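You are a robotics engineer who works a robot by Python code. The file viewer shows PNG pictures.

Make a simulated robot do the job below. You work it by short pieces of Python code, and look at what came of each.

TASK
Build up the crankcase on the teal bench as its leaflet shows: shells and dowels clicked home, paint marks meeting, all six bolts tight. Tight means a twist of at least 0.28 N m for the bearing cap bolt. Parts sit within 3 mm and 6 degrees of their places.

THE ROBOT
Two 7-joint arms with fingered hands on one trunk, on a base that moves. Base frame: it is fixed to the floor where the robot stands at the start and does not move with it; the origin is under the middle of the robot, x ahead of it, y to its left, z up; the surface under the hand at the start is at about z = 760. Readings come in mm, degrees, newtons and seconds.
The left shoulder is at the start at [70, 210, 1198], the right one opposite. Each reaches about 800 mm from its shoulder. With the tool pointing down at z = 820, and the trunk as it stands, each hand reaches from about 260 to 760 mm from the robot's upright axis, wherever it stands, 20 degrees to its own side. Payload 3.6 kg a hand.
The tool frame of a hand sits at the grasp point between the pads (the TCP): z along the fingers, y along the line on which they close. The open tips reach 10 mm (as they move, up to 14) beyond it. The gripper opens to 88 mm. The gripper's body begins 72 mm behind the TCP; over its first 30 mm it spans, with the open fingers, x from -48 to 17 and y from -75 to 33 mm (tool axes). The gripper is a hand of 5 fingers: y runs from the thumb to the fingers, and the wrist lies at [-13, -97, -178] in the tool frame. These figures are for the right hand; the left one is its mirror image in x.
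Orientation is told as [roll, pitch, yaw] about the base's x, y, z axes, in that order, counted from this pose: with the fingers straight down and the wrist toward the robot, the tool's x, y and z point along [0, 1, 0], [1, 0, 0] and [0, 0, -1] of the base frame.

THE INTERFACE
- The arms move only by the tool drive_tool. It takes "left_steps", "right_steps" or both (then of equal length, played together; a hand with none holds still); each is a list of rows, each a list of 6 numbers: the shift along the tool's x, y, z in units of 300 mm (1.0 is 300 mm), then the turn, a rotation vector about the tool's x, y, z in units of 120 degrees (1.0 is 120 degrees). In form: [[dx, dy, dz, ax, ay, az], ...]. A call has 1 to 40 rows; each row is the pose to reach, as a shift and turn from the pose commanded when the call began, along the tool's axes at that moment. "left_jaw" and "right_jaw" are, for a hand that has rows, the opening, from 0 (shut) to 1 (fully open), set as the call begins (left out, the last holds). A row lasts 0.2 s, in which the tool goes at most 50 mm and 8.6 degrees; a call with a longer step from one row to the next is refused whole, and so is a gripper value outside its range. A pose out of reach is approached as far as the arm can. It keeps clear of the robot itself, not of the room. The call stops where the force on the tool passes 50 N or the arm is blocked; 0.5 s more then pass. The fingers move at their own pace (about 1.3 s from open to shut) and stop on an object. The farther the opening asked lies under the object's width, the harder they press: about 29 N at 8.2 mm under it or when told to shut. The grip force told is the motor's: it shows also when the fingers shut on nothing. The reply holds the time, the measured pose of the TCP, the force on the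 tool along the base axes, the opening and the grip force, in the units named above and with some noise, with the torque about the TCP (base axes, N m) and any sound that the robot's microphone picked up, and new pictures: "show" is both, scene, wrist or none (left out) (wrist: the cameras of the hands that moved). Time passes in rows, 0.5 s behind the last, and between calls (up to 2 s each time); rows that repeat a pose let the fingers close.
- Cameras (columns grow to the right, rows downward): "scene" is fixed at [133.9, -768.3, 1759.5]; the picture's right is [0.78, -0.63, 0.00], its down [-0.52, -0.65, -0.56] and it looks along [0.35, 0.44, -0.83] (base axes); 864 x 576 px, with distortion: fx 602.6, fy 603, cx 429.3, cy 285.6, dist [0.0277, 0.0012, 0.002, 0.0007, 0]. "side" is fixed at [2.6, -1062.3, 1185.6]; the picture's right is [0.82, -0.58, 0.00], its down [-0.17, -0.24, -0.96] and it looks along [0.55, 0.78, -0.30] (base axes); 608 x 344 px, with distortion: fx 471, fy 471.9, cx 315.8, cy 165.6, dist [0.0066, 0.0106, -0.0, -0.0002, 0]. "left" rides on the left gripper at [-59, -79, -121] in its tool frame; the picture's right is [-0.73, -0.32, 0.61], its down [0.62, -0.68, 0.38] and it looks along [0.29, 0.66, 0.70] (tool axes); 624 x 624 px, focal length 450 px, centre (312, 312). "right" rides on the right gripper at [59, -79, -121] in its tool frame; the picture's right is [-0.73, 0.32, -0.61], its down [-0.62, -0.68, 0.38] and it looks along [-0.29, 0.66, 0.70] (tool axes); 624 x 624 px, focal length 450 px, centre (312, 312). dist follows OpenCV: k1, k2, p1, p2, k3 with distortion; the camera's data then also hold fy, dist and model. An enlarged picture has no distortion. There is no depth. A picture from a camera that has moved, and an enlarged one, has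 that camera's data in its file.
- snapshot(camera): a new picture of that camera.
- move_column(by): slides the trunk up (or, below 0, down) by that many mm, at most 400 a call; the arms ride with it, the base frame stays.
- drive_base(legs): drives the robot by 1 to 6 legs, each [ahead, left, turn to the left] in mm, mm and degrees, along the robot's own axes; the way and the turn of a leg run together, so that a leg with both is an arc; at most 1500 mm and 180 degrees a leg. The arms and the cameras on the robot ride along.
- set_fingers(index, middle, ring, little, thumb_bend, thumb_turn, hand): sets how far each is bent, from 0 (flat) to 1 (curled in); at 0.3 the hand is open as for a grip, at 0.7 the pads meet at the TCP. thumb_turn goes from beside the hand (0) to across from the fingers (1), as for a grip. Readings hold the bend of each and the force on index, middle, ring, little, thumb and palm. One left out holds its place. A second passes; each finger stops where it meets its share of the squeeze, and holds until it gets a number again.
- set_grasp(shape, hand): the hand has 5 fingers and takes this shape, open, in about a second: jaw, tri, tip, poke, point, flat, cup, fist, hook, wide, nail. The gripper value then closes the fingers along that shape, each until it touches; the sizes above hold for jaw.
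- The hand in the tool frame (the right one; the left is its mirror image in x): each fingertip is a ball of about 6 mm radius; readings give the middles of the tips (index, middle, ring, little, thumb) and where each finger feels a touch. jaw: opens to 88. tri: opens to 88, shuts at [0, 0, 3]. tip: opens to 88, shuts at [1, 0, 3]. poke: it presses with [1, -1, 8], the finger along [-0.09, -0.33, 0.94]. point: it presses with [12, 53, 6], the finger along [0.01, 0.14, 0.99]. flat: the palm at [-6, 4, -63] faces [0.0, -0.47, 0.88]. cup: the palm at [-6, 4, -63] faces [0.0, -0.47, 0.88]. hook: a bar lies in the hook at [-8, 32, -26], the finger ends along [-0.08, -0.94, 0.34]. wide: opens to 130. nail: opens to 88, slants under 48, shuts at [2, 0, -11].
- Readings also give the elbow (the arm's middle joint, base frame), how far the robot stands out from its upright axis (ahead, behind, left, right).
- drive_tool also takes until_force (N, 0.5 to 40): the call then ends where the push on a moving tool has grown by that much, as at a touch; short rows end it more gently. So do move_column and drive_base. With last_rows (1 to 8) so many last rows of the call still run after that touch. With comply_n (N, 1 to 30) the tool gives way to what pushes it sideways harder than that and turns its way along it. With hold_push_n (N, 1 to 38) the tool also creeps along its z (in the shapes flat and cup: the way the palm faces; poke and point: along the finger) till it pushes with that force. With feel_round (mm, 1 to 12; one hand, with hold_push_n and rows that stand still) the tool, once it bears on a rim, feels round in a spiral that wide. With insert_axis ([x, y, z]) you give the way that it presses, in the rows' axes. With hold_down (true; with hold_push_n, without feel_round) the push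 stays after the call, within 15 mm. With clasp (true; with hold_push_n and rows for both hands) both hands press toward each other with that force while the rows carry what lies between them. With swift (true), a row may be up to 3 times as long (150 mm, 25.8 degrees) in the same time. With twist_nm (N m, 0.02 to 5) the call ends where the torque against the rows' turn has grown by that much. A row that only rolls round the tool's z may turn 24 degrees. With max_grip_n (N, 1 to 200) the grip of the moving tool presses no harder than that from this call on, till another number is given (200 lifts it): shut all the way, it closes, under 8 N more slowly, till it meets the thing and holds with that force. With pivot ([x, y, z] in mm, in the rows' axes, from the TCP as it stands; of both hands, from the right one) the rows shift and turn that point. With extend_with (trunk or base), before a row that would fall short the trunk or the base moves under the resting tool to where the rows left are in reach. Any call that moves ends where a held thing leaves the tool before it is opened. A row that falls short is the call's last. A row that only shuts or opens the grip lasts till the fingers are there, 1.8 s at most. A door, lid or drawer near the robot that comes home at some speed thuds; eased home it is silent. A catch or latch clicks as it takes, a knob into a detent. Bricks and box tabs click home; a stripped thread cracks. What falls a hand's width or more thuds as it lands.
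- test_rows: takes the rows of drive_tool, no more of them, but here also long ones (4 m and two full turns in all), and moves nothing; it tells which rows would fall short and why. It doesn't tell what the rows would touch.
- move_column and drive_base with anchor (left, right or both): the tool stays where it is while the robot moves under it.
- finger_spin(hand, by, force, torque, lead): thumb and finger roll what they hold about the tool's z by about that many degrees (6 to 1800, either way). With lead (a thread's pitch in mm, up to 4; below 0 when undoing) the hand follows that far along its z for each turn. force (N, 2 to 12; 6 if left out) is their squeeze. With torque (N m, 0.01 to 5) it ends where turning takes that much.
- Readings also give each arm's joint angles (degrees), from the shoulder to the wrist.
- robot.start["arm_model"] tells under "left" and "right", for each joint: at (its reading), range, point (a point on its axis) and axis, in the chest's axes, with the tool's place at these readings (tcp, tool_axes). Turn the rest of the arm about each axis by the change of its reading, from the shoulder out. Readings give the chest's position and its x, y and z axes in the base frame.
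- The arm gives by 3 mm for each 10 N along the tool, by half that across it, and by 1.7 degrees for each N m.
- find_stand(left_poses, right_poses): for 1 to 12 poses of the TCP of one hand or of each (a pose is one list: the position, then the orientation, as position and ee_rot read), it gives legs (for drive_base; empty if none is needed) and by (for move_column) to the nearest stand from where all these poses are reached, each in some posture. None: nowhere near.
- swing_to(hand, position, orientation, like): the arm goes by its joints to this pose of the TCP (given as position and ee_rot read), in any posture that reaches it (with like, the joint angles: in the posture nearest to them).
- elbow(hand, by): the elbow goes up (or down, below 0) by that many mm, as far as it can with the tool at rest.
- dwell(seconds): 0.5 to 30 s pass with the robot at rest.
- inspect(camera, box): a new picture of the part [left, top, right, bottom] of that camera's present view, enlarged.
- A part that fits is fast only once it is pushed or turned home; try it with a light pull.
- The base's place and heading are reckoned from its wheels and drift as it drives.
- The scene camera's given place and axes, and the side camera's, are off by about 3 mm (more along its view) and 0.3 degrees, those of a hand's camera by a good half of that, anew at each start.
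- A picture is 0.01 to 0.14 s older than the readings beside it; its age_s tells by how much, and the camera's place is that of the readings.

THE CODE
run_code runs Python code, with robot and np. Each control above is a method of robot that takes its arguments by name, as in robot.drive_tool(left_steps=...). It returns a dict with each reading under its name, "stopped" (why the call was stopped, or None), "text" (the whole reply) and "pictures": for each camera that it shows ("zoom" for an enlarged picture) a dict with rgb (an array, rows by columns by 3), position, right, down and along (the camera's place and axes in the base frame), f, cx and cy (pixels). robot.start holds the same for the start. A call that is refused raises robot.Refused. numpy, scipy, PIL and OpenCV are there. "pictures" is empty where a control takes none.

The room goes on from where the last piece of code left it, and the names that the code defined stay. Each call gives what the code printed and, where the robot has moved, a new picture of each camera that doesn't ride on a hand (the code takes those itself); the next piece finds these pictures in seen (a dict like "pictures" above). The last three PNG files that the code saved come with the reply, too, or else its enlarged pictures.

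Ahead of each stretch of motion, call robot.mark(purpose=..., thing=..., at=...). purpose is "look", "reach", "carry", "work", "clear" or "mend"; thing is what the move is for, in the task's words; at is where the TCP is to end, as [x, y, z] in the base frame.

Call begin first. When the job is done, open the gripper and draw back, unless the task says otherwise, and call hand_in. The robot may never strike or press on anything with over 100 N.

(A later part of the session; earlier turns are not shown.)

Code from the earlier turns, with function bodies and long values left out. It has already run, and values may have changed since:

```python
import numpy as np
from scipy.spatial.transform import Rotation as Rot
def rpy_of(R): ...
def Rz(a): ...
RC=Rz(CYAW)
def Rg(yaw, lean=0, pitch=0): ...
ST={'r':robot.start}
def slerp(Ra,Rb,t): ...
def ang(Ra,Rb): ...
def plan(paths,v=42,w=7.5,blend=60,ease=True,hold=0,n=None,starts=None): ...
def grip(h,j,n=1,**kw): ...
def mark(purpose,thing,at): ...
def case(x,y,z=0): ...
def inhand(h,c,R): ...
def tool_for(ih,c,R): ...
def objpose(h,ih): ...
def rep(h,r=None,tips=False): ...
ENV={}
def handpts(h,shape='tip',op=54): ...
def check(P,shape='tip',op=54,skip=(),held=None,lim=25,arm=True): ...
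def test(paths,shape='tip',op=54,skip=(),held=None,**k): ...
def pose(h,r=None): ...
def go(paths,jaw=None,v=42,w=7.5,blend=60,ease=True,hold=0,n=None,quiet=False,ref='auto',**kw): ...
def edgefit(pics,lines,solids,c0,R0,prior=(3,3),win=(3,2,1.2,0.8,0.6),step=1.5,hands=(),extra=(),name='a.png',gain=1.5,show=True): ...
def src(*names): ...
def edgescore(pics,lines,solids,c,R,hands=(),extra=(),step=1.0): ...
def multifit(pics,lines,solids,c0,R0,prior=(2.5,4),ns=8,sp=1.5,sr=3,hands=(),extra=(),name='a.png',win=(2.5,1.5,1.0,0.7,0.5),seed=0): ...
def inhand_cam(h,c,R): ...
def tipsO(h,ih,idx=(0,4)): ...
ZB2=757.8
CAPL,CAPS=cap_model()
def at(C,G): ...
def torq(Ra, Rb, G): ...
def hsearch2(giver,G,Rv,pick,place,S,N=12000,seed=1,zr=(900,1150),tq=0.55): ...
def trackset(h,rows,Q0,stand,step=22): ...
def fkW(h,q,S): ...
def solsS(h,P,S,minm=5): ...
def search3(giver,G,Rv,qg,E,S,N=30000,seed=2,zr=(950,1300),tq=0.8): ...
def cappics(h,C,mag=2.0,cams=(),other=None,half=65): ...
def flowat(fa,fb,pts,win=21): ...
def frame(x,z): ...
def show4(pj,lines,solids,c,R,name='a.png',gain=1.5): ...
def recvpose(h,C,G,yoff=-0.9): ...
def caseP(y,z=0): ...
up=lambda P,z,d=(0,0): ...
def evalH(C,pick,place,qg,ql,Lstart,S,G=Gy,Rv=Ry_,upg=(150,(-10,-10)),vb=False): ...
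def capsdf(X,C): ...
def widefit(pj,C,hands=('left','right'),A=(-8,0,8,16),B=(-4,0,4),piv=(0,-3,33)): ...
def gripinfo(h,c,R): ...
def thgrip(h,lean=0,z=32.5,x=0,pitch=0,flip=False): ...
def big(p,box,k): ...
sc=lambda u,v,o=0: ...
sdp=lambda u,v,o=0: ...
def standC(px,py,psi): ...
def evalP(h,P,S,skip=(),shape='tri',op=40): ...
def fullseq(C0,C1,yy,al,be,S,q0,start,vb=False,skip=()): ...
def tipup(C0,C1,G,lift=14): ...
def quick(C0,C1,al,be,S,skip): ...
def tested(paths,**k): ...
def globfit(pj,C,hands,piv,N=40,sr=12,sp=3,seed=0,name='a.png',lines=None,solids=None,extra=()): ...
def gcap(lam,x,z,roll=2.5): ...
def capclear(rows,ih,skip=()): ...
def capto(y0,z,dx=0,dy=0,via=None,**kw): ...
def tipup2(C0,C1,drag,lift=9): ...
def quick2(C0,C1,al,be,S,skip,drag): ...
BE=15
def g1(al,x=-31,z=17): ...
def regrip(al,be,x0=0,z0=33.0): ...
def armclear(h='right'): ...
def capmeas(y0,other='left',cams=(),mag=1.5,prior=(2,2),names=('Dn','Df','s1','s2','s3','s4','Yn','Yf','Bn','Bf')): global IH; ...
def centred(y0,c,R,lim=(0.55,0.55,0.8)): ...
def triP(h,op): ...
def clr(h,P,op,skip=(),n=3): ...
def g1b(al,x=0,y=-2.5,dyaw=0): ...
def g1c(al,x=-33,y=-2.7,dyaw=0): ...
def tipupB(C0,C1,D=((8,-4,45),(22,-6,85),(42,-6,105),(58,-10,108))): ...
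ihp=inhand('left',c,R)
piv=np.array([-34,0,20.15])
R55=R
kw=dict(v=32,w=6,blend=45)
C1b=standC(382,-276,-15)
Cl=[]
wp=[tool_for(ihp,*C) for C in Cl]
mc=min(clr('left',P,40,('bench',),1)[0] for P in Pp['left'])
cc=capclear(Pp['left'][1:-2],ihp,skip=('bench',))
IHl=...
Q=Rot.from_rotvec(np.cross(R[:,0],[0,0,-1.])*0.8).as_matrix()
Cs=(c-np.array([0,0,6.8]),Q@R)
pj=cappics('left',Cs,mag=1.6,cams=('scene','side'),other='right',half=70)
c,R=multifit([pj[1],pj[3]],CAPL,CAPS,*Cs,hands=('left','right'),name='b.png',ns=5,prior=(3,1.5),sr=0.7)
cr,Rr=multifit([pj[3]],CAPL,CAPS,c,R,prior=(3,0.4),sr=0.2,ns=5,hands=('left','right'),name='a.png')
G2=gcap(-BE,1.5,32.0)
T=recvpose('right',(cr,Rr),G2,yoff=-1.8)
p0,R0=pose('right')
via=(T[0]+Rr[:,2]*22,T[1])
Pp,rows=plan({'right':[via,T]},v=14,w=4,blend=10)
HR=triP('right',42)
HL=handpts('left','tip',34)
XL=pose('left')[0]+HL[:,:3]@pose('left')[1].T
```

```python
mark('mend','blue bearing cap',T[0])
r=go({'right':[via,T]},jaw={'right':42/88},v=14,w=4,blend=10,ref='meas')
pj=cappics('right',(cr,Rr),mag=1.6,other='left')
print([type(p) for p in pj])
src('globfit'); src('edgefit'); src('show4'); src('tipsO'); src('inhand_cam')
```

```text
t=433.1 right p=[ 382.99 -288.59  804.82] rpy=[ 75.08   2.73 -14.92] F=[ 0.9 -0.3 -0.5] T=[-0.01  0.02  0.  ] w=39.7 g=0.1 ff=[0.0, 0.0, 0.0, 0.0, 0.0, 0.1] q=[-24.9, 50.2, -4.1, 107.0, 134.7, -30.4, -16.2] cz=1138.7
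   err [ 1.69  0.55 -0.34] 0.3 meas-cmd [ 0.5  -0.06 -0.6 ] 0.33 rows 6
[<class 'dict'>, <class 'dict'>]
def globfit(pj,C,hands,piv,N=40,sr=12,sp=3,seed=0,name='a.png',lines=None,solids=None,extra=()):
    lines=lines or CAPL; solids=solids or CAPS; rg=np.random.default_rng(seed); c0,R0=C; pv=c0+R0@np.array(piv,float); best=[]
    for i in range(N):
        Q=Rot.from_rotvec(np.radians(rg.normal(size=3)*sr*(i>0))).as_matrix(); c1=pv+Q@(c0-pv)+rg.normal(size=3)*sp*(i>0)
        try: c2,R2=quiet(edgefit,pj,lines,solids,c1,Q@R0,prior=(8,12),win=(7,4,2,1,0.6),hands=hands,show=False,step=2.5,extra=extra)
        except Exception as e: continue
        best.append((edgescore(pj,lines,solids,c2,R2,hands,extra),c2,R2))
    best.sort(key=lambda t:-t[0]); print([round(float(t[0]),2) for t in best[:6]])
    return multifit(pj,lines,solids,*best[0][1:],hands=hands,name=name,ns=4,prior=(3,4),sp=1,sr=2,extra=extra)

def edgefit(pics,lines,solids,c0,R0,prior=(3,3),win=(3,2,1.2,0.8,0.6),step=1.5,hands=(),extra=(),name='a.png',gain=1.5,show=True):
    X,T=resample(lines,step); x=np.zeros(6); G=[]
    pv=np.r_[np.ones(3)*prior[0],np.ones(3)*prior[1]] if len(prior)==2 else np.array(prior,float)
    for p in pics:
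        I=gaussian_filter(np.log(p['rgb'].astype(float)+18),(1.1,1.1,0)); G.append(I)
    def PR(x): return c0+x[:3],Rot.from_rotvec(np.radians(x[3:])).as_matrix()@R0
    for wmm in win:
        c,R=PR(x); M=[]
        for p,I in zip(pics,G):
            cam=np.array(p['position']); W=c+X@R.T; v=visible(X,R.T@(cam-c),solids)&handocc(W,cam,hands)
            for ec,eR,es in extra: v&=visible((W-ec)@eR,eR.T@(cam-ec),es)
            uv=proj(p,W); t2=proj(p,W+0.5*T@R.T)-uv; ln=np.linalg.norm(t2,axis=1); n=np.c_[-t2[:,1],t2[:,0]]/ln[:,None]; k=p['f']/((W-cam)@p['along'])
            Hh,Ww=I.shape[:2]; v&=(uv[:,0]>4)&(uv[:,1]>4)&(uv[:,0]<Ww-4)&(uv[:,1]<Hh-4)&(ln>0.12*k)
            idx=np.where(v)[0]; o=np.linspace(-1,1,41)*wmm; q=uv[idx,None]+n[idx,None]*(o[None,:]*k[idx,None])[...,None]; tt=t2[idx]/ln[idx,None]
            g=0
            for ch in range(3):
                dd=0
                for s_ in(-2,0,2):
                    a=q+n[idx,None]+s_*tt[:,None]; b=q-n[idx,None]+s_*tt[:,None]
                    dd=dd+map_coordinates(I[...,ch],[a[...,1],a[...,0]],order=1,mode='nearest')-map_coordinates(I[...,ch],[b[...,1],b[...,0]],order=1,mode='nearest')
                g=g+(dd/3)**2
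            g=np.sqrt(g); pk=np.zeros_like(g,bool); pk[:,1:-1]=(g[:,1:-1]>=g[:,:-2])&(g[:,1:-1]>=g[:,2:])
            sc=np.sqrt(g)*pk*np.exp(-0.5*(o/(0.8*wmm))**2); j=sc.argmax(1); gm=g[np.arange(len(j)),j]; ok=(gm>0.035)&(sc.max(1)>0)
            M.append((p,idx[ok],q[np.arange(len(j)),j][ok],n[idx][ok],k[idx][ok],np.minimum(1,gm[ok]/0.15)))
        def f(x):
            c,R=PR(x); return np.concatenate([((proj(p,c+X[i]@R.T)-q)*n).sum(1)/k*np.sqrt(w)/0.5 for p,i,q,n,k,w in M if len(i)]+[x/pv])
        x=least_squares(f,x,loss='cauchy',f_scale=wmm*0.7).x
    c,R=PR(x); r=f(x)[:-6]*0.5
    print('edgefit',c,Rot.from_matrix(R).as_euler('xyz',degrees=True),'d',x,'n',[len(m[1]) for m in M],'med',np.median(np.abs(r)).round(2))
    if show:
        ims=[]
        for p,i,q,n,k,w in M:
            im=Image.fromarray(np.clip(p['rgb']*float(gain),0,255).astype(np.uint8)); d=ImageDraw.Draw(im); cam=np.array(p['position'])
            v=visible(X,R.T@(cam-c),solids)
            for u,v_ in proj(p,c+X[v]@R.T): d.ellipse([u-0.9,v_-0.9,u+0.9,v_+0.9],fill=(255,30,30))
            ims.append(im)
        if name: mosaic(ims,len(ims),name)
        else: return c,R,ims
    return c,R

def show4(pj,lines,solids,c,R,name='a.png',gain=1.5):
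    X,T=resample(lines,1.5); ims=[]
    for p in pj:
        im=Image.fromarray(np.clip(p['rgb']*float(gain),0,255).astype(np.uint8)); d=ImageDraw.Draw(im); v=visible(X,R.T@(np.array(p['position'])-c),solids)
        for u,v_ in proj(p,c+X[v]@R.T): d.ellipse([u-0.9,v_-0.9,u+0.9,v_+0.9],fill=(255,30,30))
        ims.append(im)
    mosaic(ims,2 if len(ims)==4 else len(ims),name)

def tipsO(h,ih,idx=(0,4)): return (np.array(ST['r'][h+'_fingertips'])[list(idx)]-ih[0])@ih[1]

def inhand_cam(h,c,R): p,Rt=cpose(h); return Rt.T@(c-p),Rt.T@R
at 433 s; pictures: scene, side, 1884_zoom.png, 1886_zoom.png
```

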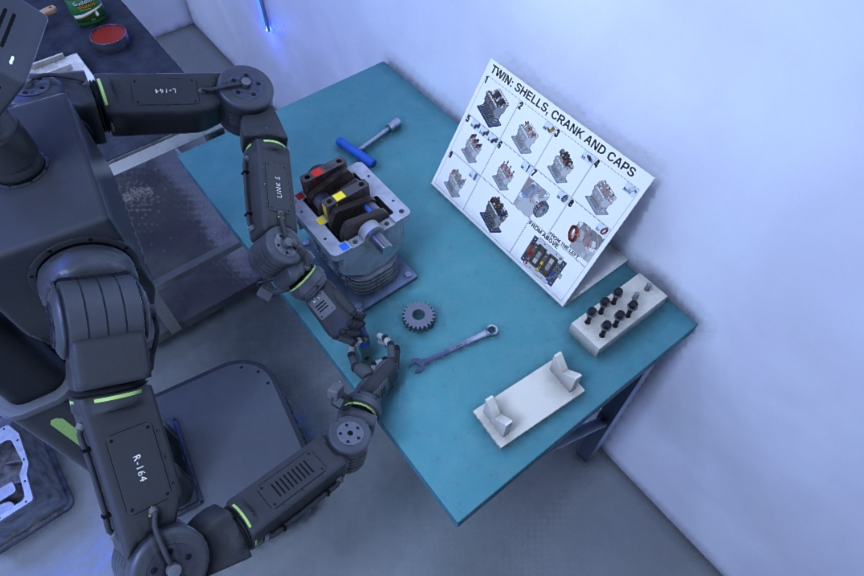

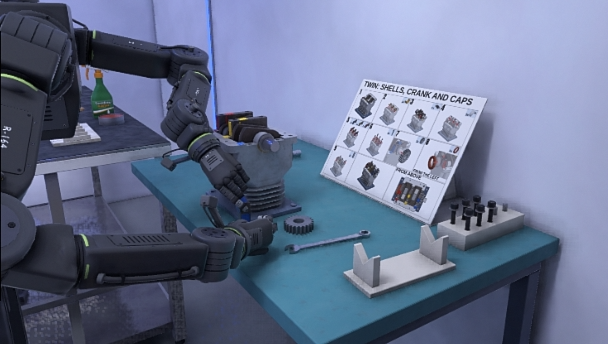

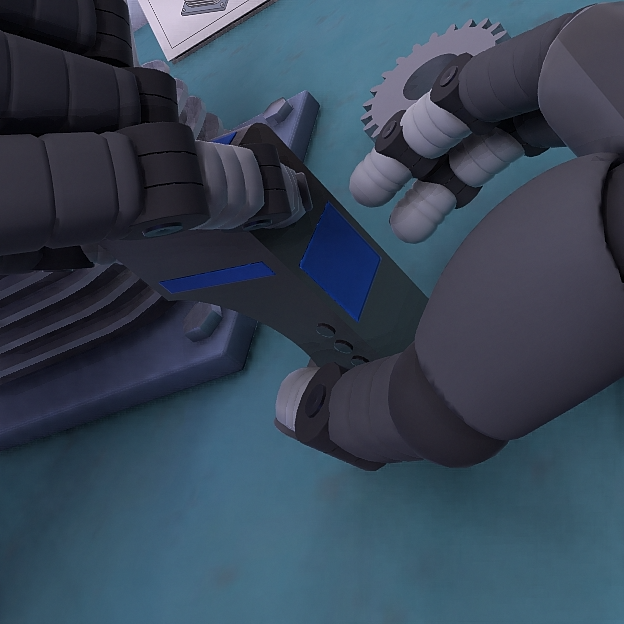

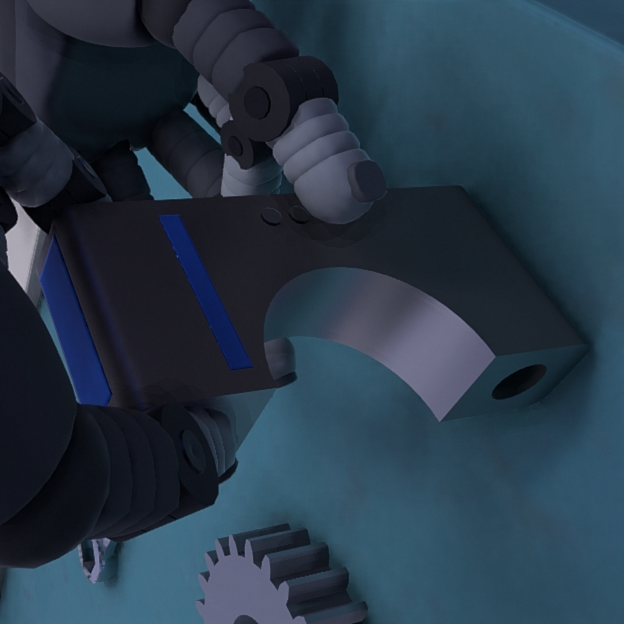

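```python
c2,R2=globfit(pj[:1],(cr,Rr),('right','left'),(0,0,20),N=16,sr=2,sp=2)
print(c2,cr,ang(R2,Rr))
ih=gripinfo('right',c2,R2)
print('using prior', tipsO('right',inhand_cam('right',cr,Rr),(0,1,2,4)).round(1))
```

```text
[0.79, 0.79, 0.79, 0.79, 0.79, 0.79]
scores [np.float64(0.79), np.float64(0.78), np.float64(0.78), np.float64(0.44)]
   0.787 [ 388.15 -255.02  806.16] [142.86  89.31  38.67]
   0.785 [ 388.16 -255.05  805.78] [156.56  89.84  52.29]
   0.776 [ 387.59 -255.31  806.14] [ -39.37   88.99 -143.34]
edgefit [ 388.17 -255.02  805.98] [147.16  89.56  42.92] d [ 0.02 -0.   -0.18 -0.14  0.22 -0.05] n [106] med 0.02
[ 388.17 -255.02  805.98] [ 386.9  -255.45  805.4 ] 0.6338116063235524
Traceback (most recent call last):
  File "code257", line 3, in <module>
    ih=gripinfo('right',c2,R2)
  File "code197", line 9, in gripinfo
    ih=inhand_cam(h,c,R); print(h,'tips',tipsO(h,ih,(0,1,2,4)).round(1).tolist(),'\n    touch',[None if t is None else ((np.array(t)-ih[0])@ih[1]).round(1).tolist() for t in ST['r'][h+'_touch']],ST['r'][h+'_finger forces'],'\n    ih',ih[0],Rot.from_matrix(ih[1]).as_euler('xyz',degrees=True)); return ih
                                                                                                                                                                              ~~~~~~~^^^^^^^^^^^^
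KeyError: 'right_touch'
at 433 s; pictures: a.png
```

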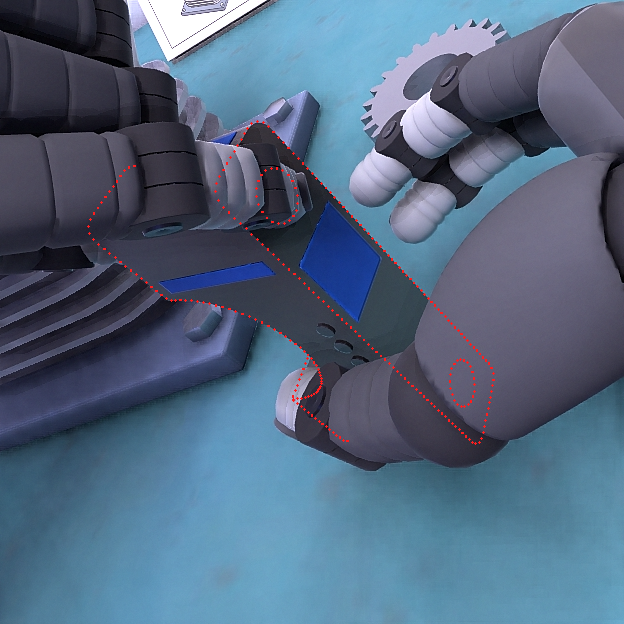

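```python
ih=inhand_cam('right',c2,R2)
print('now', tipsO('right',ih,(0,1,2,4)).round(1).tolist(), ih[0], Rot.from_matrix(ih[1]).as_euler('xyz',degrees=True))
print('prior', tipsO('right',inhand_cam('right',cr,Rr),(0,1,2,4)).round(1).tolist())
print(ST['r']['right_fingertips'])
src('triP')
for op in (40,30,20,16):
    try: print(op, ((np.array(triP(op)[0] if isinstance(triP(op),tuple) else triP(op))).shape))
    except Exception as e: print(e)
```

```text
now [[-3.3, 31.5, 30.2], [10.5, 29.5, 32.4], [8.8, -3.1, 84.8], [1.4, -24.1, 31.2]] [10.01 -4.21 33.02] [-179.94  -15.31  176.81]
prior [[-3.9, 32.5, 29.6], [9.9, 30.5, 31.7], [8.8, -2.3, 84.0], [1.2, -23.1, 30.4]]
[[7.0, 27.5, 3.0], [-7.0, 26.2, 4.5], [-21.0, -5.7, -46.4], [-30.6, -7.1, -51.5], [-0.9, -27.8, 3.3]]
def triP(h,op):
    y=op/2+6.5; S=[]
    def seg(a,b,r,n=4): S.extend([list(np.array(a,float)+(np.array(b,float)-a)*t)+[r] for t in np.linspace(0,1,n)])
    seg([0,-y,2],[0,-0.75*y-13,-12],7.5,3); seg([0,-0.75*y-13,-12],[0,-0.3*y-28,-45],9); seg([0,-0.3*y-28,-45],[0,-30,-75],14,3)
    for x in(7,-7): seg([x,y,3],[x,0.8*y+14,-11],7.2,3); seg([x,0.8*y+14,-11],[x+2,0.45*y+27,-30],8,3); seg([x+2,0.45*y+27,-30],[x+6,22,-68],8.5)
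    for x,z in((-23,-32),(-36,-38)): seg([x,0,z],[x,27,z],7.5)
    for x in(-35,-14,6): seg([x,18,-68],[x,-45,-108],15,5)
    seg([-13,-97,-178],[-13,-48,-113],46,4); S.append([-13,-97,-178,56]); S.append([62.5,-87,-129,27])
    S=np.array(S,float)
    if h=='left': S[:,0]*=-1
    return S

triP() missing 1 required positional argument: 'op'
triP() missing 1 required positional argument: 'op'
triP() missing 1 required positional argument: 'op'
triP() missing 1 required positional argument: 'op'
at 433 s; pictures: none, as the robot has not moved
```

```python
p,R_=pose('right')
d=R2@np.array([0,-1.7,0.4])
r=go({'right':[(p+d,R_)]},v=10,w=3,ref='meas',n=1,quiet=True)
r=grip('right',0.05,n=2,max_grip_n=14)
rep('left')
pj=cappics('right',(c2,R2),mag=1.6,other='left')
c3,R3=globfit(pj[:1],(c2,R2),('right','left'),(0,0,20),N=16,sr=2,sp=1.5)
IH=gripinfo('right',c3,R3)
```

```text
t=435.6 right p=[ 381.2  -288.63  804.66] rpy=[ 75.08   2.76 -14.9 ] F=[-1.3  2.1 -0.4] T=[ 0.   -0.02  0.01] w=12.9 g=13.6 ff=[5.8, 7.7, 0.1, 0.0, 15.2, 0.1] q=[-25.4, 50.0, -3.8, 107.2, 134.7, -30.4, -16.4] cz=1138.7
  tips [[7.0, 10.2, 2.8], [-7.4, 11.3, 2.7], [-19.5, -6.4, -52.3], [-29.8, -5.9, -57.5], [-0.6, -17.1, 3.4]] bend [0.67, 0.66, 0.99, 1.0, 0.62, 1.0]
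t=435.6 left p=[ 379.82 -274.42  841.17] rpy=[  34.54   -2.13 -105.04] F=[ 1.8 -2.1 -0.6] T=[-0.02  0.01  0.03] w=28.3 g=11.8 ff=[15.6, 0.0, 0.0, 0.0, 16.0, 0.1] q=[79.2, -1.1, -108.2, 104.3, 24.3, -50.3, 27.4] cz=1138.7
[0.73, 0.73, 0.73, 0.73, 0.73, 0.73]
scores [np.float64(0.73), np.float64(0.73), np.float64(0.73), np.float64(0.58)]
   0.728 [ 390.81 -252.63  803.51] [ 11.12  89.48 -89.02]
   0.727 [ 390.8  -252.64  803.53] [ 13.23  89.49 -86.9 ]
   0.727 [ 390.85 -252.59  803.48] [ 10.15  89.47 -89.96]
edgefit [ 390.81 -252.63  803.52] [ 10.86  89.47 -89.27] d [-0.    0.    0.   -0.    0.    0.01] n [81] med 0.03
right tips [[-6.3, 8.2, 33.9], [7.6, 8.3, 37.6], [4.7, -13.9, 92.2], [-0.2, -19.5, 32.9]] 
    touch [[-6.4, 5.3, 33.9], [7.0, 5.4, 37.6], None, None, [-1.2, -15.8, 35.3]] [5.8, 7.7, 0.1, 0.0, 15.2, 0.1] 
    ih [ 8.63 -0.48 36.57] [175.96 -14.47 176.96]
at 436 s; pictures: scene, side, a.png
```

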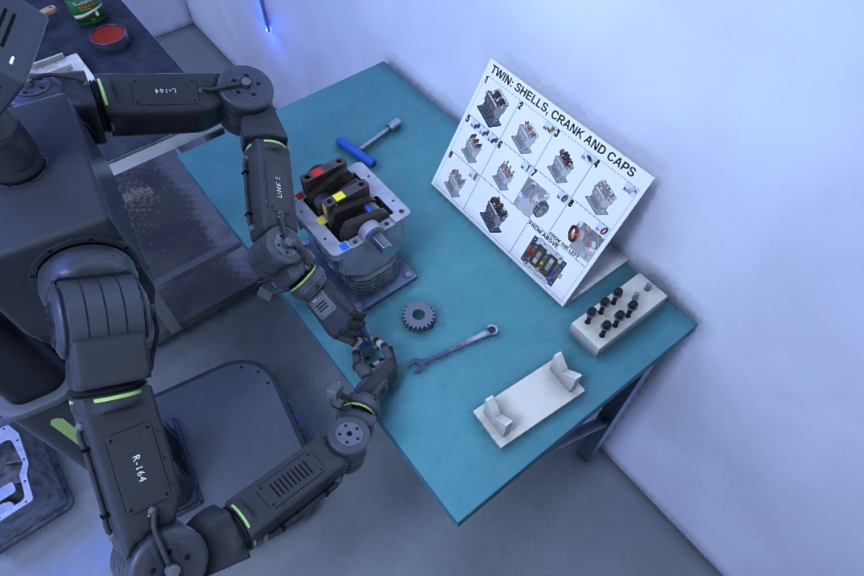

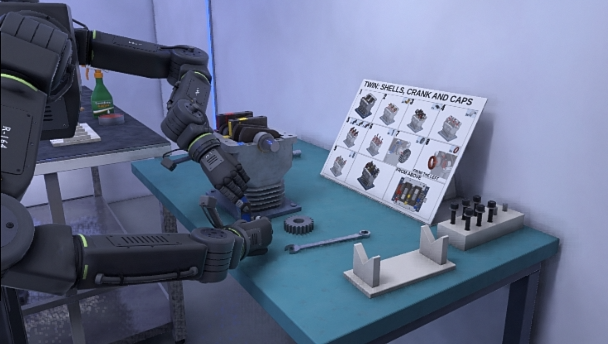

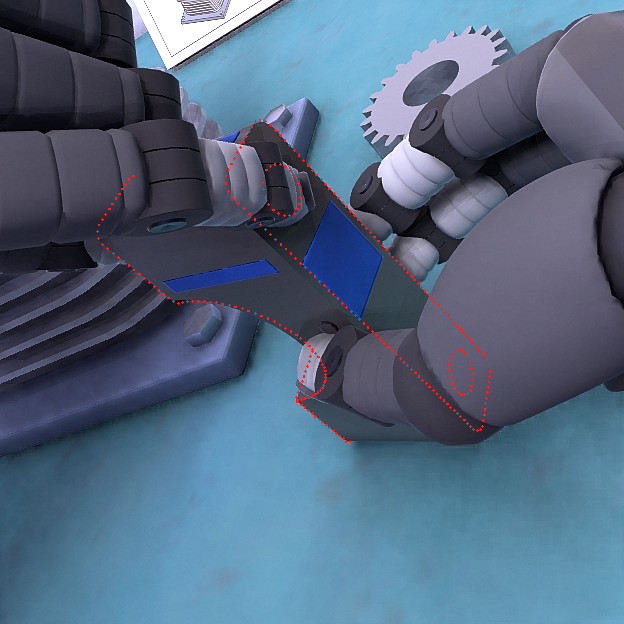

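```python
gripinfo('right',c2,R2)
c3,R3=edgefit(pj[:1],CAPL,CAPS,c2,R2,prior=(1,1),win=(3,2,1.2,0.8,0.6),hands=('right','left'),name='b.png')
print(edgescore(pj[:1],CAPL,CAPS,c3,R3,('right','left'),()))
IH=gripinfo('right',c3,R3)
c4,R4=edgefit(pj[1:],CAPL,CAPS,c,R,prior=(1.5,1.5),win=(3,2,1.2,0.8,0.6),hands=('right','left'),name='c.png')
print(c4,c,ang(R4,R))
```

```text
right tips [[-4.3, 12.6, 30.2], [9.6, 12.9, 34.1], [5.7, -5.3, 90.1], [1.7, -15.1, 31.3]] 
    touch [[-4.4, 9.7, 30.4], [9.0, 10.0, 34.3], None, None, [0.7, -11.3, 33.4]] [5.8, 7.7, 0.1, 0.0, 15.2, 0.1] 
    ih [10.14 -2.52 33.08] [-179.9   -15.35  176.86]
edgefit [ 390.67 -252.76  803.67] [ 29.76  89.53 -70.4 ] d [ 2.49  2.26 -2.31 -0.75  0.17  4.07] n [84] med 0.04
0.7322246428937002
right tips [[-6.2, 8.4, 33.7], [7.7, 8.4, 37.5], [4.6, -13.8, 92.1], [-0.2, -19.3, 32.8]] 
    touch [[-6.3, 5.5, 33.7], [7.1, 5.5, 37.4], None, None, [-1.1, -15.6, 35.2]] [5.8, 7.7, 0.1, 0.0, 15.2, 0.1] 
    ih [ 8.73 -0.59 36.38] [176.03 -14.59 176.83]
edgefit [ 387.07 -255.95  805.97] [   0.43   89.85 -103.44] d [ 1.    0.35 -0.19 -0.25  0.07  0.61] n [205] med 0.08
[ 387.07 -255.95  805.97] [ 386.07 -256.31  806.16] 0.6640387164277257
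at 436 s; pictures: b.png, c.png
```

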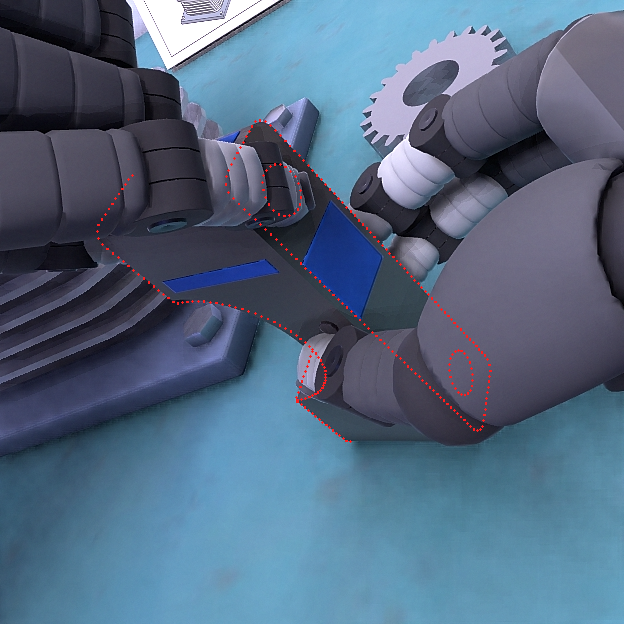

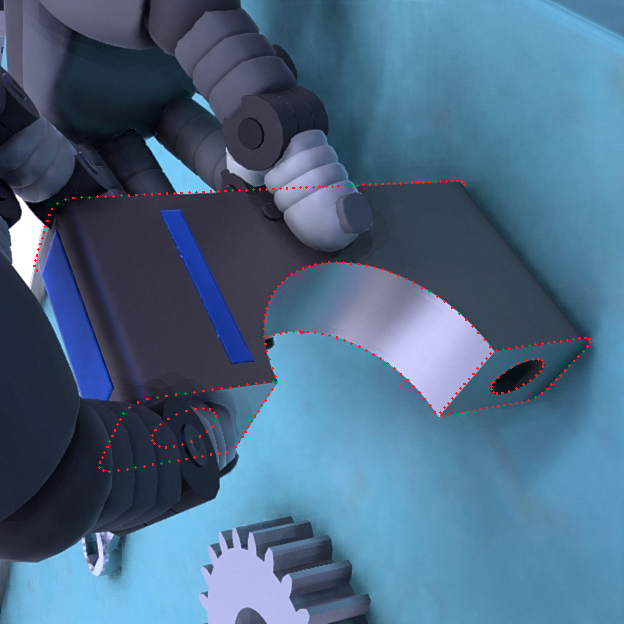

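```python
c3=c2+np.array([1.0,0.35,-0.19]); R3=Rz(0.6)@R2
IH=gripinfo('right',c3,R3)
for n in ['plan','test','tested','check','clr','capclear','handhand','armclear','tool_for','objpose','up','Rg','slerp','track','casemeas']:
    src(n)
print({k:(np.round(v[0]).tolist() if hasattr(v[0],'__len__') else v) for k,v in ENV.items()})
```

```text
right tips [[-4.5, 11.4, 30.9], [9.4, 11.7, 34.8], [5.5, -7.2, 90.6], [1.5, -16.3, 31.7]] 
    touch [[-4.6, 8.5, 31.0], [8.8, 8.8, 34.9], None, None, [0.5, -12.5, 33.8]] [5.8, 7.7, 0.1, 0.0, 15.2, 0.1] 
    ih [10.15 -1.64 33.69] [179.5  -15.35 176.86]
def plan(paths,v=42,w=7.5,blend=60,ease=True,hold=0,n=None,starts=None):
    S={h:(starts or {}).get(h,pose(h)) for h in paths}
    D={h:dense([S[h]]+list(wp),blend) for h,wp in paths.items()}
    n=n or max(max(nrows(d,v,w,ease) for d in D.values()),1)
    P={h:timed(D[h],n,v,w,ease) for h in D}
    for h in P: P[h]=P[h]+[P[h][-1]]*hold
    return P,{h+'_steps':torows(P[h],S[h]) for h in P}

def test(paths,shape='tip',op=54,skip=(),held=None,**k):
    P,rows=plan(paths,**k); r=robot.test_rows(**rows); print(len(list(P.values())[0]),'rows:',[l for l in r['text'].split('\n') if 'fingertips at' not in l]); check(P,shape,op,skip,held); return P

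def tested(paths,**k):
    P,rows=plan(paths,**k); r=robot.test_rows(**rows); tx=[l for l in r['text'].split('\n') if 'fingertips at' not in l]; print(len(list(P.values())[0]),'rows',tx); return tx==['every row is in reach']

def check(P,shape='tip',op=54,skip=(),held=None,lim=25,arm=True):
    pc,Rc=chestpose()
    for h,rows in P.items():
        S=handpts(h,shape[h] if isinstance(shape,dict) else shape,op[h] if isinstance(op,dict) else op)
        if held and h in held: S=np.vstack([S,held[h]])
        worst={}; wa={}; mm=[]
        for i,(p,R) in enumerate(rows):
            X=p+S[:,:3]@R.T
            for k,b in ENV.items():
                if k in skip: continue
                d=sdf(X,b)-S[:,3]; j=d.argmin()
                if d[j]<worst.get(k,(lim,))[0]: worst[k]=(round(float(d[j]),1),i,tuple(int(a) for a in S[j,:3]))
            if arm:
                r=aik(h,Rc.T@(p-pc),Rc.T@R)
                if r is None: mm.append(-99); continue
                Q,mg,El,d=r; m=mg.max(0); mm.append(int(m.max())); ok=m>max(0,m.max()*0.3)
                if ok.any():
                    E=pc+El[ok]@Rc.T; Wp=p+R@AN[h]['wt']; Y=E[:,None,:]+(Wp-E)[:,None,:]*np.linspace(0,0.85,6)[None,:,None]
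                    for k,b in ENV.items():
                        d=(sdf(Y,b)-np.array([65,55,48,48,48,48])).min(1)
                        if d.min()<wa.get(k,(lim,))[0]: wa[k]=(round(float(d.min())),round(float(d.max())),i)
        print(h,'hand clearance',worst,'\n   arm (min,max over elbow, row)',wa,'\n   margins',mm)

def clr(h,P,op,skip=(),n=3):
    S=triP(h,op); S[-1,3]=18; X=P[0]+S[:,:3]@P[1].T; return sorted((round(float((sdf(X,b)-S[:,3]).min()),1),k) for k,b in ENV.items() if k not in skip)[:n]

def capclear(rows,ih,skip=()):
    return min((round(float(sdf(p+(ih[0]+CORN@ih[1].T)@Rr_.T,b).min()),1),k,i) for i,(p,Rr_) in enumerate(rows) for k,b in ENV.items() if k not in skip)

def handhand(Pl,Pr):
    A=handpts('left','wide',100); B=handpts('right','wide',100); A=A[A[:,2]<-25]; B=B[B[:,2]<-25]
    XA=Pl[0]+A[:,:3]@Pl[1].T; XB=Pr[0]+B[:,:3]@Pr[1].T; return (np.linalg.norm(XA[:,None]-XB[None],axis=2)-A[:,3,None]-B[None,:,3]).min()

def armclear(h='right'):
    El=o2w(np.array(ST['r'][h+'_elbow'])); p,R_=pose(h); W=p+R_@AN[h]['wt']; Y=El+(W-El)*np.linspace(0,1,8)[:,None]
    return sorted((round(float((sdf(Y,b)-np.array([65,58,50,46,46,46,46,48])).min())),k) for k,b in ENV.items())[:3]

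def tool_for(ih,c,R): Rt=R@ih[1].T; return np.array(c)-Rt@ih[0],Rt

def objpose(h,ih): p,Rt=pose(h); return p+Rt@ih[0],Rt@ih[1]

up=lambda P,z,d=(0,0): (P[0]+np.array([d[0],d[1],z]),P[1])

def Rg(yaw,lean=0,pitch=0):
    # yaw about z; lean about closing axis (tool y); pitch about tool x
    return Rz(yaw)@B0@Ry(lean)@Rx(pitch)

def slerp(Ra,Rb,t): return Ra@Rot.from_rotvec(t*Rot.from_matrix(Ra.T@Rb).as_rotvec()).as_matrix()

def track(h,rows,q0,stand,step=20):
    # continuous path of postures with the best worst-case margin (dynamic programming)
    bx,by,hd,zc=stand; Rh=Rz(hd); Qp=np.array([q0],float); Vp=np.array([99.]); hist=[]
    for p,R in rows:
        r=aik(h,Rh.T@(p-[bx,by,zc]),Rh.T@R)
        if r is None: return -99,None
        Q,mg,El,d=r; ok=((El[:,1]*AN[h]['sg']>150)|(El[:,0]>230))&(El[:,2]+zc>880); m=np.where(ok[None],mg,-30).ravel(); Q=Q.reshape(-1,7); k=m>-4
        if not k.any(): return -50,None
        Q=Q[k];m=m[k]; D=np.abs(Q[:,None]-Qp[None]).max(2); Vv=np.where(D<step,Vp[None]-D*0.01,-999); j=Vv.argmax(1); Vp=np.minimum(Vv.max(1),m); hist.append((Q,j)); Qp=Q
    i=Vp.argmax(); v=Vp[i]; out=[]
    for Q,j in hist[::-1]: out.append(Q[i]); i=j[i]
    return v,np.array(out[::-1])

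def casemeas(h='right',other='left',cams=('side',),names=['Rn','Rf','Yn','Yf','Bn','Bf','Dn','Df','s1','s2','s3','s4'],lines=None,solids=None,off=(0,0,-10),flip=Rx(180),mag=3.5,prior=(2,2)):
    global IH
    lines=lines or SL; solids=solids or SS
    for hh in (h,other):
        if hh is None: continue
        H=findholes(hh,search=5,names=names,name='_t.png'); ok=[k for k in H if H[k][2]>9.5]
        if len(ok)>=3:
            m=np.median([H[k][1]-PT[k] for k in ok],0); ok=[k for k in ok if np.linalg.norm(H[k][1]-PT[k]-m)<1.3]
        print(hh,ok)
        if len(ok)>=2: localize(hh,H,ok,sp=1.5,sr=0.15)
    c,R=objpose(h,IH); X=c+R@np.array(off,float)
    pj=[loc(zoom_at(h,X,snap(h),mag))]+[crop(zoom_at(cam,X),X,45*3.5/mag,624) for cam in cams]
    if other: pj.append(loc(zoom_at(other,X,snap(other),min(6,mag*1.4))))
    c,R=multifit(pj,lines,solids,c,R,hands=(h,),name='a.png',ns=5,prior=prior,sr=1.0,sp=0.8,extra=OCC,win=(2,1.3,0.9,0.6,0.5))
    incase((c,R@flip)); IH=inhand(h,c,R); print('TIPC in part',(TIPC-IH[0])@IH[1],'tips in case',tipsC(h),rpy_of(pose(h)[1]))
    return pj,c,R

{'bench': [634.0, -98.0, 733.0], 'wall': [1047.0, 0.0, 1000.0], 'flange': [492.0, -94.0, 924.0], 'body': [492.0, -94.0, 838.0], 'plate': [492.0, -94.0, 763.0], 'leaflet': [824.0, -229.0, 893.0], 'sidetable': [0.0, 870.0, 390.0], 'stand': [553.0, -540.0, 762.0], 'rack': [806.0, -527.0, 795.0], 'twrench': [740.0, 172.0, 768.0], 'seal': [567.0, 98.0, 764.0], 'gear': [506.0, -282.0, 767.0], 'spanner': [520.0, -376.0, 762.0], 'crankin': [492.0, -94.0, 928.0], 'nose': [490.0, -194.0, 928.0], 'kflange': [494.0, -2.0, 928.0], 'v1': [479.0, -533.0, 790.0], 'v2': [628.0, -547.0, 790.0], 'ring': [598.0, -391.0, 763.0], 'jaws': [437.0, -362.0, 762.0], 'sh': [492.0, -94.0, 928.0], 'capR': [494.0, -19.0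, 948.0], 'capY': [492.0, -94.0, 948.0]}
at 436 s; pictures: none, as the robot has not moved
```

```python
IH=inhand('right',c2,R2)
pl,Rl=pose('left')
print(pl,Rl[:,2],Rl[:,1])
L1=(pl-Rl[:,2]*35+np.array([-4,0,8]),Rl)
L2=(np.array([372,-195,975.]),slerp(Rl,Rg(-95,0),0.35))
L3=(np.array([440,-90,1020.]),slerp(Rl,Rg(-95,0),0.75))
L4=(np.array([540,5,1012.]),Rg(-95,0))
P=test({'left':[L1,L2,L3,L4]},shape='tip',op=58,v=40,w=7,blend=50)
pr,Rr_=pose('right')
TB=tool_for(IH,case(0,-75,41),RC); print(TB[0],rpy_of(TB[1]))
R1=(pr+np.array([0,-6,60]),Rr_)
R2_=(np.array([415,-285,965.]),slerp(Rr_,TB[1],0.5))
R3_=(np.array([480,-215,1030.]),slerp(Rr_,TB[1],0.95))
R4_=up(TB,18)
P=test({'right':[R1,R2_,R3_,R4_,TB]},shape='tip',op=20,v=28,w=5,blend=40)
print(capclear(P['right'],IH,skip=('bench',)))
print([capclear([q],IH,skip=('bench',))[:2] for q in P['right']])
```

```text
[ 379.82 -274.42  841.17] [ 0.54 -0.18 -0.82] [-0.26 -0.97  0.04]
13 rows: ['every row is in reach']
left hand clearance {'flange': (23.5, 3, (0, -35, 3))} 
   arm (min,max over elbow, row) {} 
   margins [23, 23, 26, 24, 22, 21, 22, 24, 28, 33, 32, 30, 29]
[ 492.   -167.04 1003.51] [-15.26  -0.68  85.85]
30 rows: ['every row is in reach']
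right hand clearance {'bench': (20.2, 0, (-38, 27, -33))} 
   arm (min,max over elbow, row) {} 
   margins [35, 32, 30, 29, 28, 28, 28, 29, 29, 29, 29, 29, 29, 29, 30, 30, 30, 30, 30, 31, 31, 31, 32, 32, 32, 32, 32, 33, 33, 33]
(7.0, 'crankin', 29)
[(57.6, 'plate'), (63.2, 'jaws'), (73.1, 'jaws'), (79.2, 'flange'), (76.2, 'flange'), (73.5, 'flange'), (71.5, 'flange'), (70.2, 'flange'), (69.7, 'flange'), (69.8, 'flange'), (70.2, 'flange'), (70.7, 'flange'), (66.6, 'nose'), (61.5, 'nose'), (56.6, 'nose'), (51.7, 'nose'), (46.3, 'nose'), (40.3, 'nose'), (34.1, 'nose'), (28.9, 'nose'), (26.1, 'nose'), (26.0, 'nose'), (28.7, 'nose'), (33.5, 'nose'), (40.4, 'nose'), (45.6, 'nose'), (45.4, 'crankin'), (29.0, 'crankin'), (15.5, 'crankin'), (7.0, 'crankin')]
at 436 s; pictures: scene, side
```

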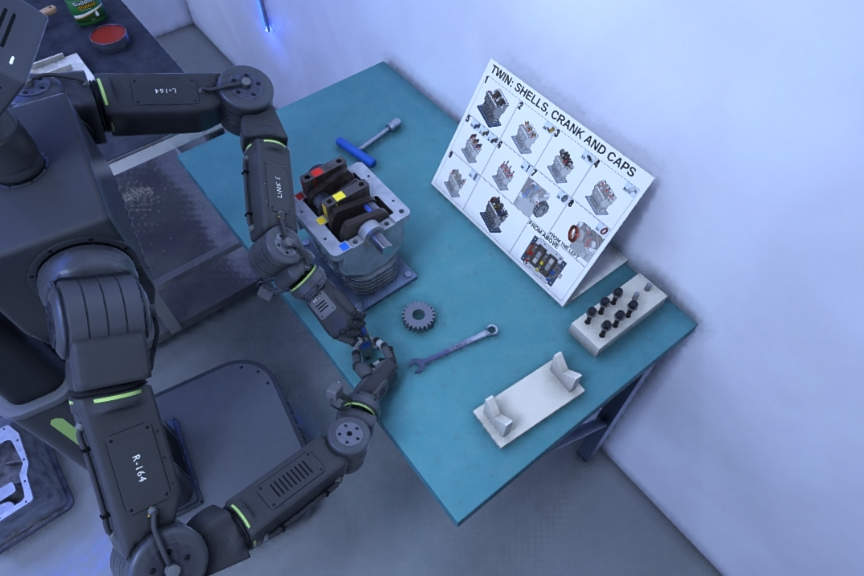

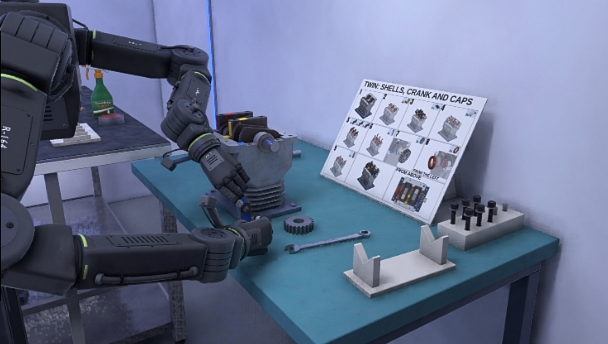

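```python
mark('clear','blue bearing cap',L4[0])
grip('left',58/88)
r=go({'left':[L1,L2,L3,L4]},v=40,w=7,blend=50)
rep('right',tips=True)
pj=cappics('right',(c2,R2),mag=1.6)
c3,R3=globfit(pj[:1],(c2,R2),('right',),(0,0,31),N=16,sr=2,sp=1.5)
IH=gripinfo('right',c3,R3)
```

```text
t=437.3 left p=[ 380.57 -273.52  840.83] rpy=[  34.56   -2.11 -104.97] F=[ 0.2 -0.3  0.2] T=[ 0.   -0.02  0.  ] w=57.2 g=0.1 ff=[0.0, 0.0, 0.0, 0.0, 0.0, 0.1] q=[79.1, -1.1, -108.3, 104.2, 24.3, -50.2, 27.4] cz=1138.7
  tips [[0.4, 35.4, 3.4], [6.6, -2.9, -39.9], [20.8, -7.4, -48.0], [31.0, -7.3, -51.1], [0.0, -35.5, 1.7]] bend [0.43, 0.93, 0.96, 0.96, 0.43, 1.0]
t=440.5 left p=[ 541.51    4.99 1011.68] rpy=[  0.09  -0.12 -94.98] F=[-0.2  0.7  0.2] T=[0.   0.03 0.04] w=57.4 g=0.1 ff=[0.1, 0.0, 0.1, 0.0, 0.1, 0.1] q=[94.4, 45.4, -86.6, 98.9, 114.3, -64.3, -34.9] cz=1137.1
   err [ 1.51 -0.01 -0.32] 0.15 meas-cmd [ 2.05  0.01 -0.44] 0.2 rows 13
t=440.5 right p=[ 381.99 -288.61  804.61] rpy=[ 75.06   2.76 -14.89] F=[ 0.  -0.5 -0.7] T=[-0.02  0.    0.02] w=12.9 g=13.9 ff=[6.1, 9.0, 0.0, 0.0, 14.6, 0.0] q=[-25.4, 50.1, -3.6, 107.0, 134.9, -30.7, -16.5] cz=1137.1
  tips [[7.0, 10.2, 2.8], [-7.4, 11.3, 2.7], [-20.9, -4.9, -55.2], [-30.0, -4.8, -59.9], [-1.7, -15.4, 2.8]] bend [0.67, 0.65, 1.0, 1.0, 0.62, 1.0]
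[0.84, 0.84, 0.84, 0.84, 0.84, 0.84]
scores [np.float64(0.84), np.float64(0.84), np.float64(0.84), np.float64(0.45)]
   0.84 [ 389.24 -255.99  804.87] [142.    89.91  38.99]
   0.84 [ 389.21 -256.03  804.88] [140.25  89.93  37.24]
   0.84 [ 389.22 -256.02  804.88] [139.2   89.92  36.19]
edgefit [ 389.21 -256.02  804.88] [141.06  89.92  38.04] d [-0.03 -0.03  0.01 -0.01  0.01 -0.  ] n [165] med 0.05
right tips [[-4.3, 11.3, 29.7], [9.6, 11.6, 33.6], [6.7, -6.5, 92.4], [2.8, -14.7, 31.1]] 
    touch [[-4.4, 7.8, 29.6], [9.8, 7.9, 33.4], None, None, [2.0, -12.8, 31.3]] [6.1, 9.0, 0.0, 0.0, 14.6, 0.0] 
    ih [ 9.9  -1.89 32.37] [178.86 -15.09 176.97]
at 441 s; pictures: scene, side, a.png
```

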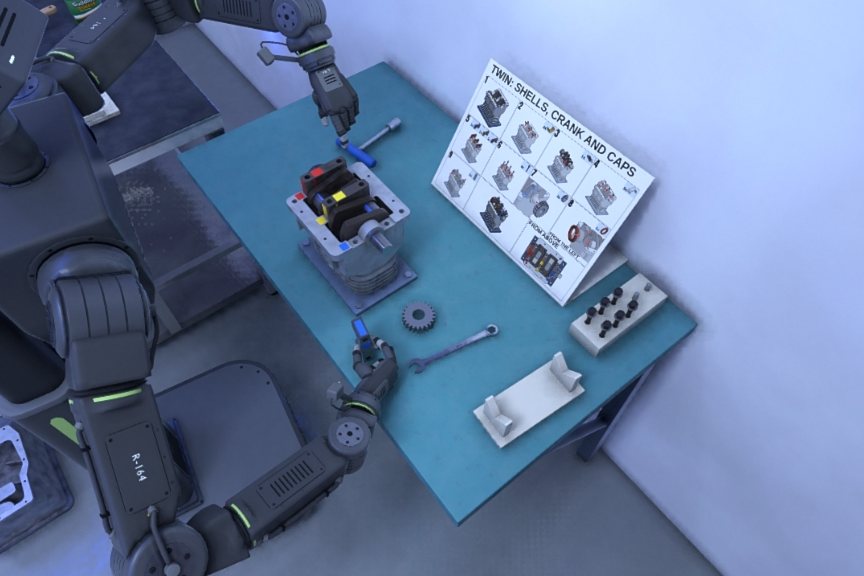

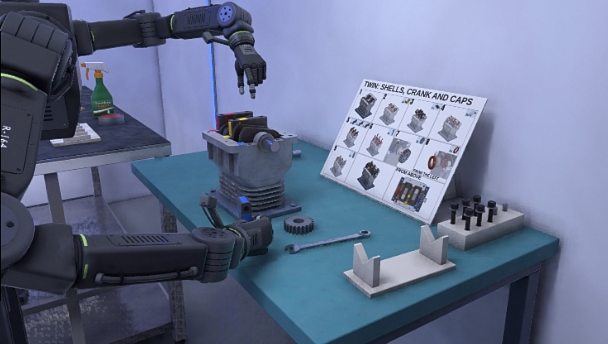

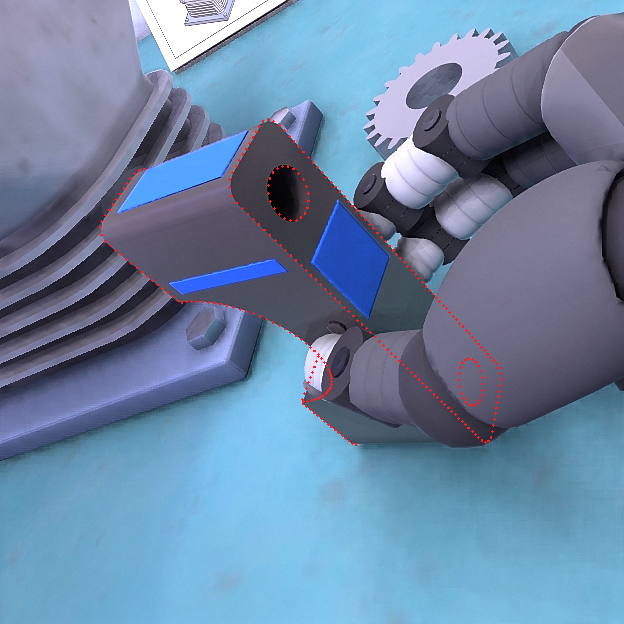

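```python
pr,Rr_=pose('right')
IH=inhand('right',c3,R3)
TB=tool_for(IH,case(0,-75,44),RC)
R1=(pr+np.array([0,-6,60]),Rr_)
R2_=(np.array([415,-285,965.]),slerp(Rr_,TB[1],0.5))
R3_=(np.array([480,-215,1030.]),slerp(Rr_,TB[1],0.95))
R4_=up(TB,18)
mark('carry','blue bearing cap',TB[0])
r=go({'right':[R1,R2_,R3_,R4_,TB]},v=26,w=4.6,blend=40)
rep('right',tips=True)
pj,c,R=capmeas(-75,prior=(3,5),names=('Dn','Df','s1','s2','s3','s4','Bn','Bf'))
gripinfo('right',c,R)
```

```text
t=447.4 right p=[ 489.3  -167.45 1004.07] rpy=[-15.1   -2.01  85.87] F=[ 1.   0.2 -4.3] T=[ 0.    0.   -0.02] w=11.4 g=13.7 ff=[5.5, 9.1, 0.1, 0.0, 14.2, 0.0] q=[73.6, 47.5, -61.9, 112.1, 97.0, -68.8, -39.9] cz=1136.9
   err [-1.81  0.78 -1.51] 0.29 meas-cmd [-1.82  0.77 -1.51] 0.29 rows 32
t=447.4 right p=[ 489.3  -167.45 1004.07] rpy=[-15.1   -2.01  85.87] F=[ 1.   0.2 -4.3] T=[ 0.    0.   -0.02] w=11.4 g=13.7 ff=[5.5, 9.1, 0.1, 0.0, 14.2, 0.0] q=[73.6, 47.5, -61.9, 112.1, 97.0, -68.8, -39.9] cz=1136.9
  tips [[7.0, 11.5, 4.5], [-6.8, 12.0, 4.2], [-21.2, -4.3, -54.8], [-30.0, -4.8, -59.9], [-1.7, -15.4, 2.8]] bend [0.65, 0.65, 1.0, 1.0, 0.62, 1.0]
Traceback (most recent call last):
  File "code238", line 4, in capmeas
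    pj,c,R=quiet(casemeas,'right',other,cams,names=list(names),lines=CAPL,solids=CAPS,off=(0,0,20),flip=np.eye(3),mag=mag,prior=prior)
           ~~~~~^^^^^^^^^^^^^^^^^^^^^^^^^^^^^^^^^^^^^^^^^^^^^^^^^^^^^^^^^^^^^^^^^^^^^^^^^^^^^^^^^^^^^^^^^^^^^^^^^^^^^^^^^^^^^^^^^^^^^^
  File "code103", line 3, in quiet
    with contextlib.redirect_stdout(io.StringIO()): return f(*a,**k)
                                                           ~^^^^^^^^
  File "code128", line 10, in casemeas
    H=findholes(hh,search=5,names=names,name='_t.png'); ok=[k for k in H if H[k][2]>9.5]
  File "code34", line 22, in findholes
    z=zoom_at(h,PT[k],f,4); X,q,im=holefit(z,PT[k],HR[k],search); out[k]=(z,X,q)
                                                   ~~^^^
IndexError: only integers, slices (`:`), ellipsis (`...`), numpy.newaxis (`None`) and integer or boolean arrays are valid indices
at 447 s; pictures: scene, side, 1913_zoom.png
```

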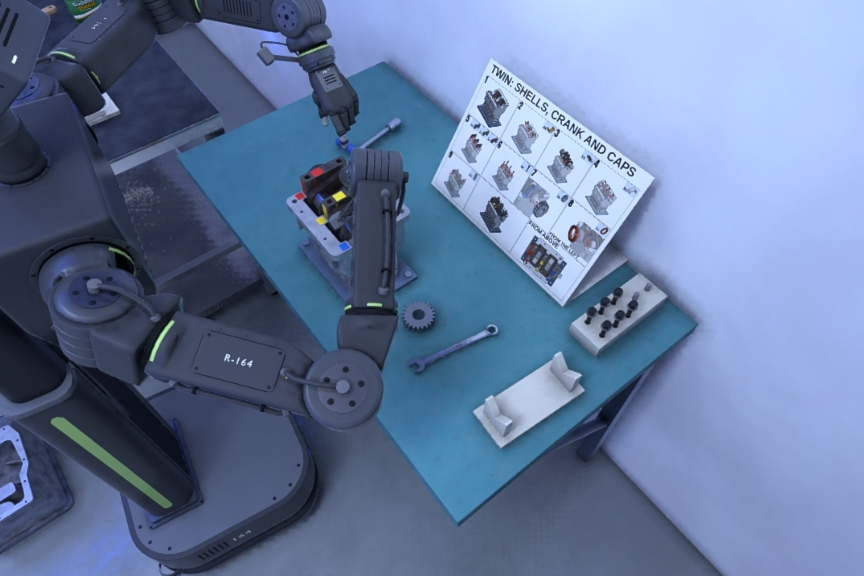

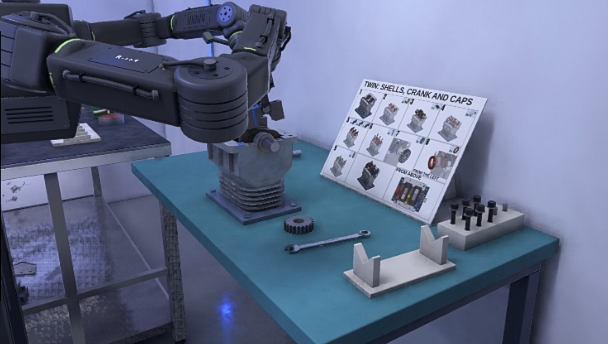

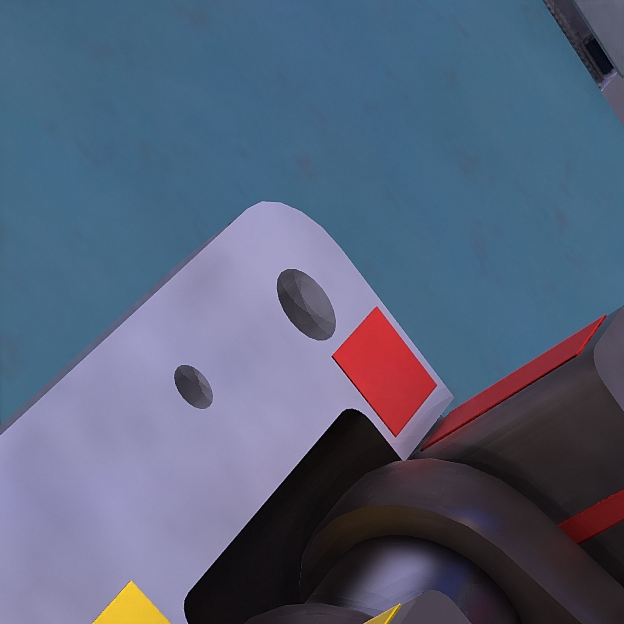

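```python
HR={'Rn':5.25,'Rf':5.25,'Yn':5.25,'Yf':5.25,'Bn':5.25,'Bf':5.25,'Dn':5.2,'Df':5.2,'s1':3,'s2':3,'s3':3,'s4':3}
NM=('Dn','Df','s1','s2','s3','s4','Bn','Bf')
pj,c,R=capmeas(-75,prior=(3,5),names=NM)
gripinfo('right',c,R)
```

```text
score 0.88 OFFSET [ 4.04 -0.33 41.8 ] [-1.68 -9.87 -0.74] tips in case [[-4.3, -62.2, 70.5], [8.9, -62.6, 74.4], [2.2, -89.7, 73.5]] {'left': array([ 0.14,  1.01, -0.69]), 'right': array([ 1.72,  0.31, -0.54])}
right tips [[-5.1, 11.7, 31.0], [8.6, 11.5, 32.5], [16.8, -8.6, 91.5], [2.2, -15.7, 31.9]] 
    touch [[-5.6, 8.8, 32.2], [7.6, 7.2, 33.4], None, None, [1.6, -12.8, 32.5]] [5.5, 9.1, 0.1, 0.0, 14.2, 0.0] 
    ih [ 4.13 -1.7  35.13] [176.96  -5.29 177.38]
at 447 s; pictures: _t.png, a.png
```

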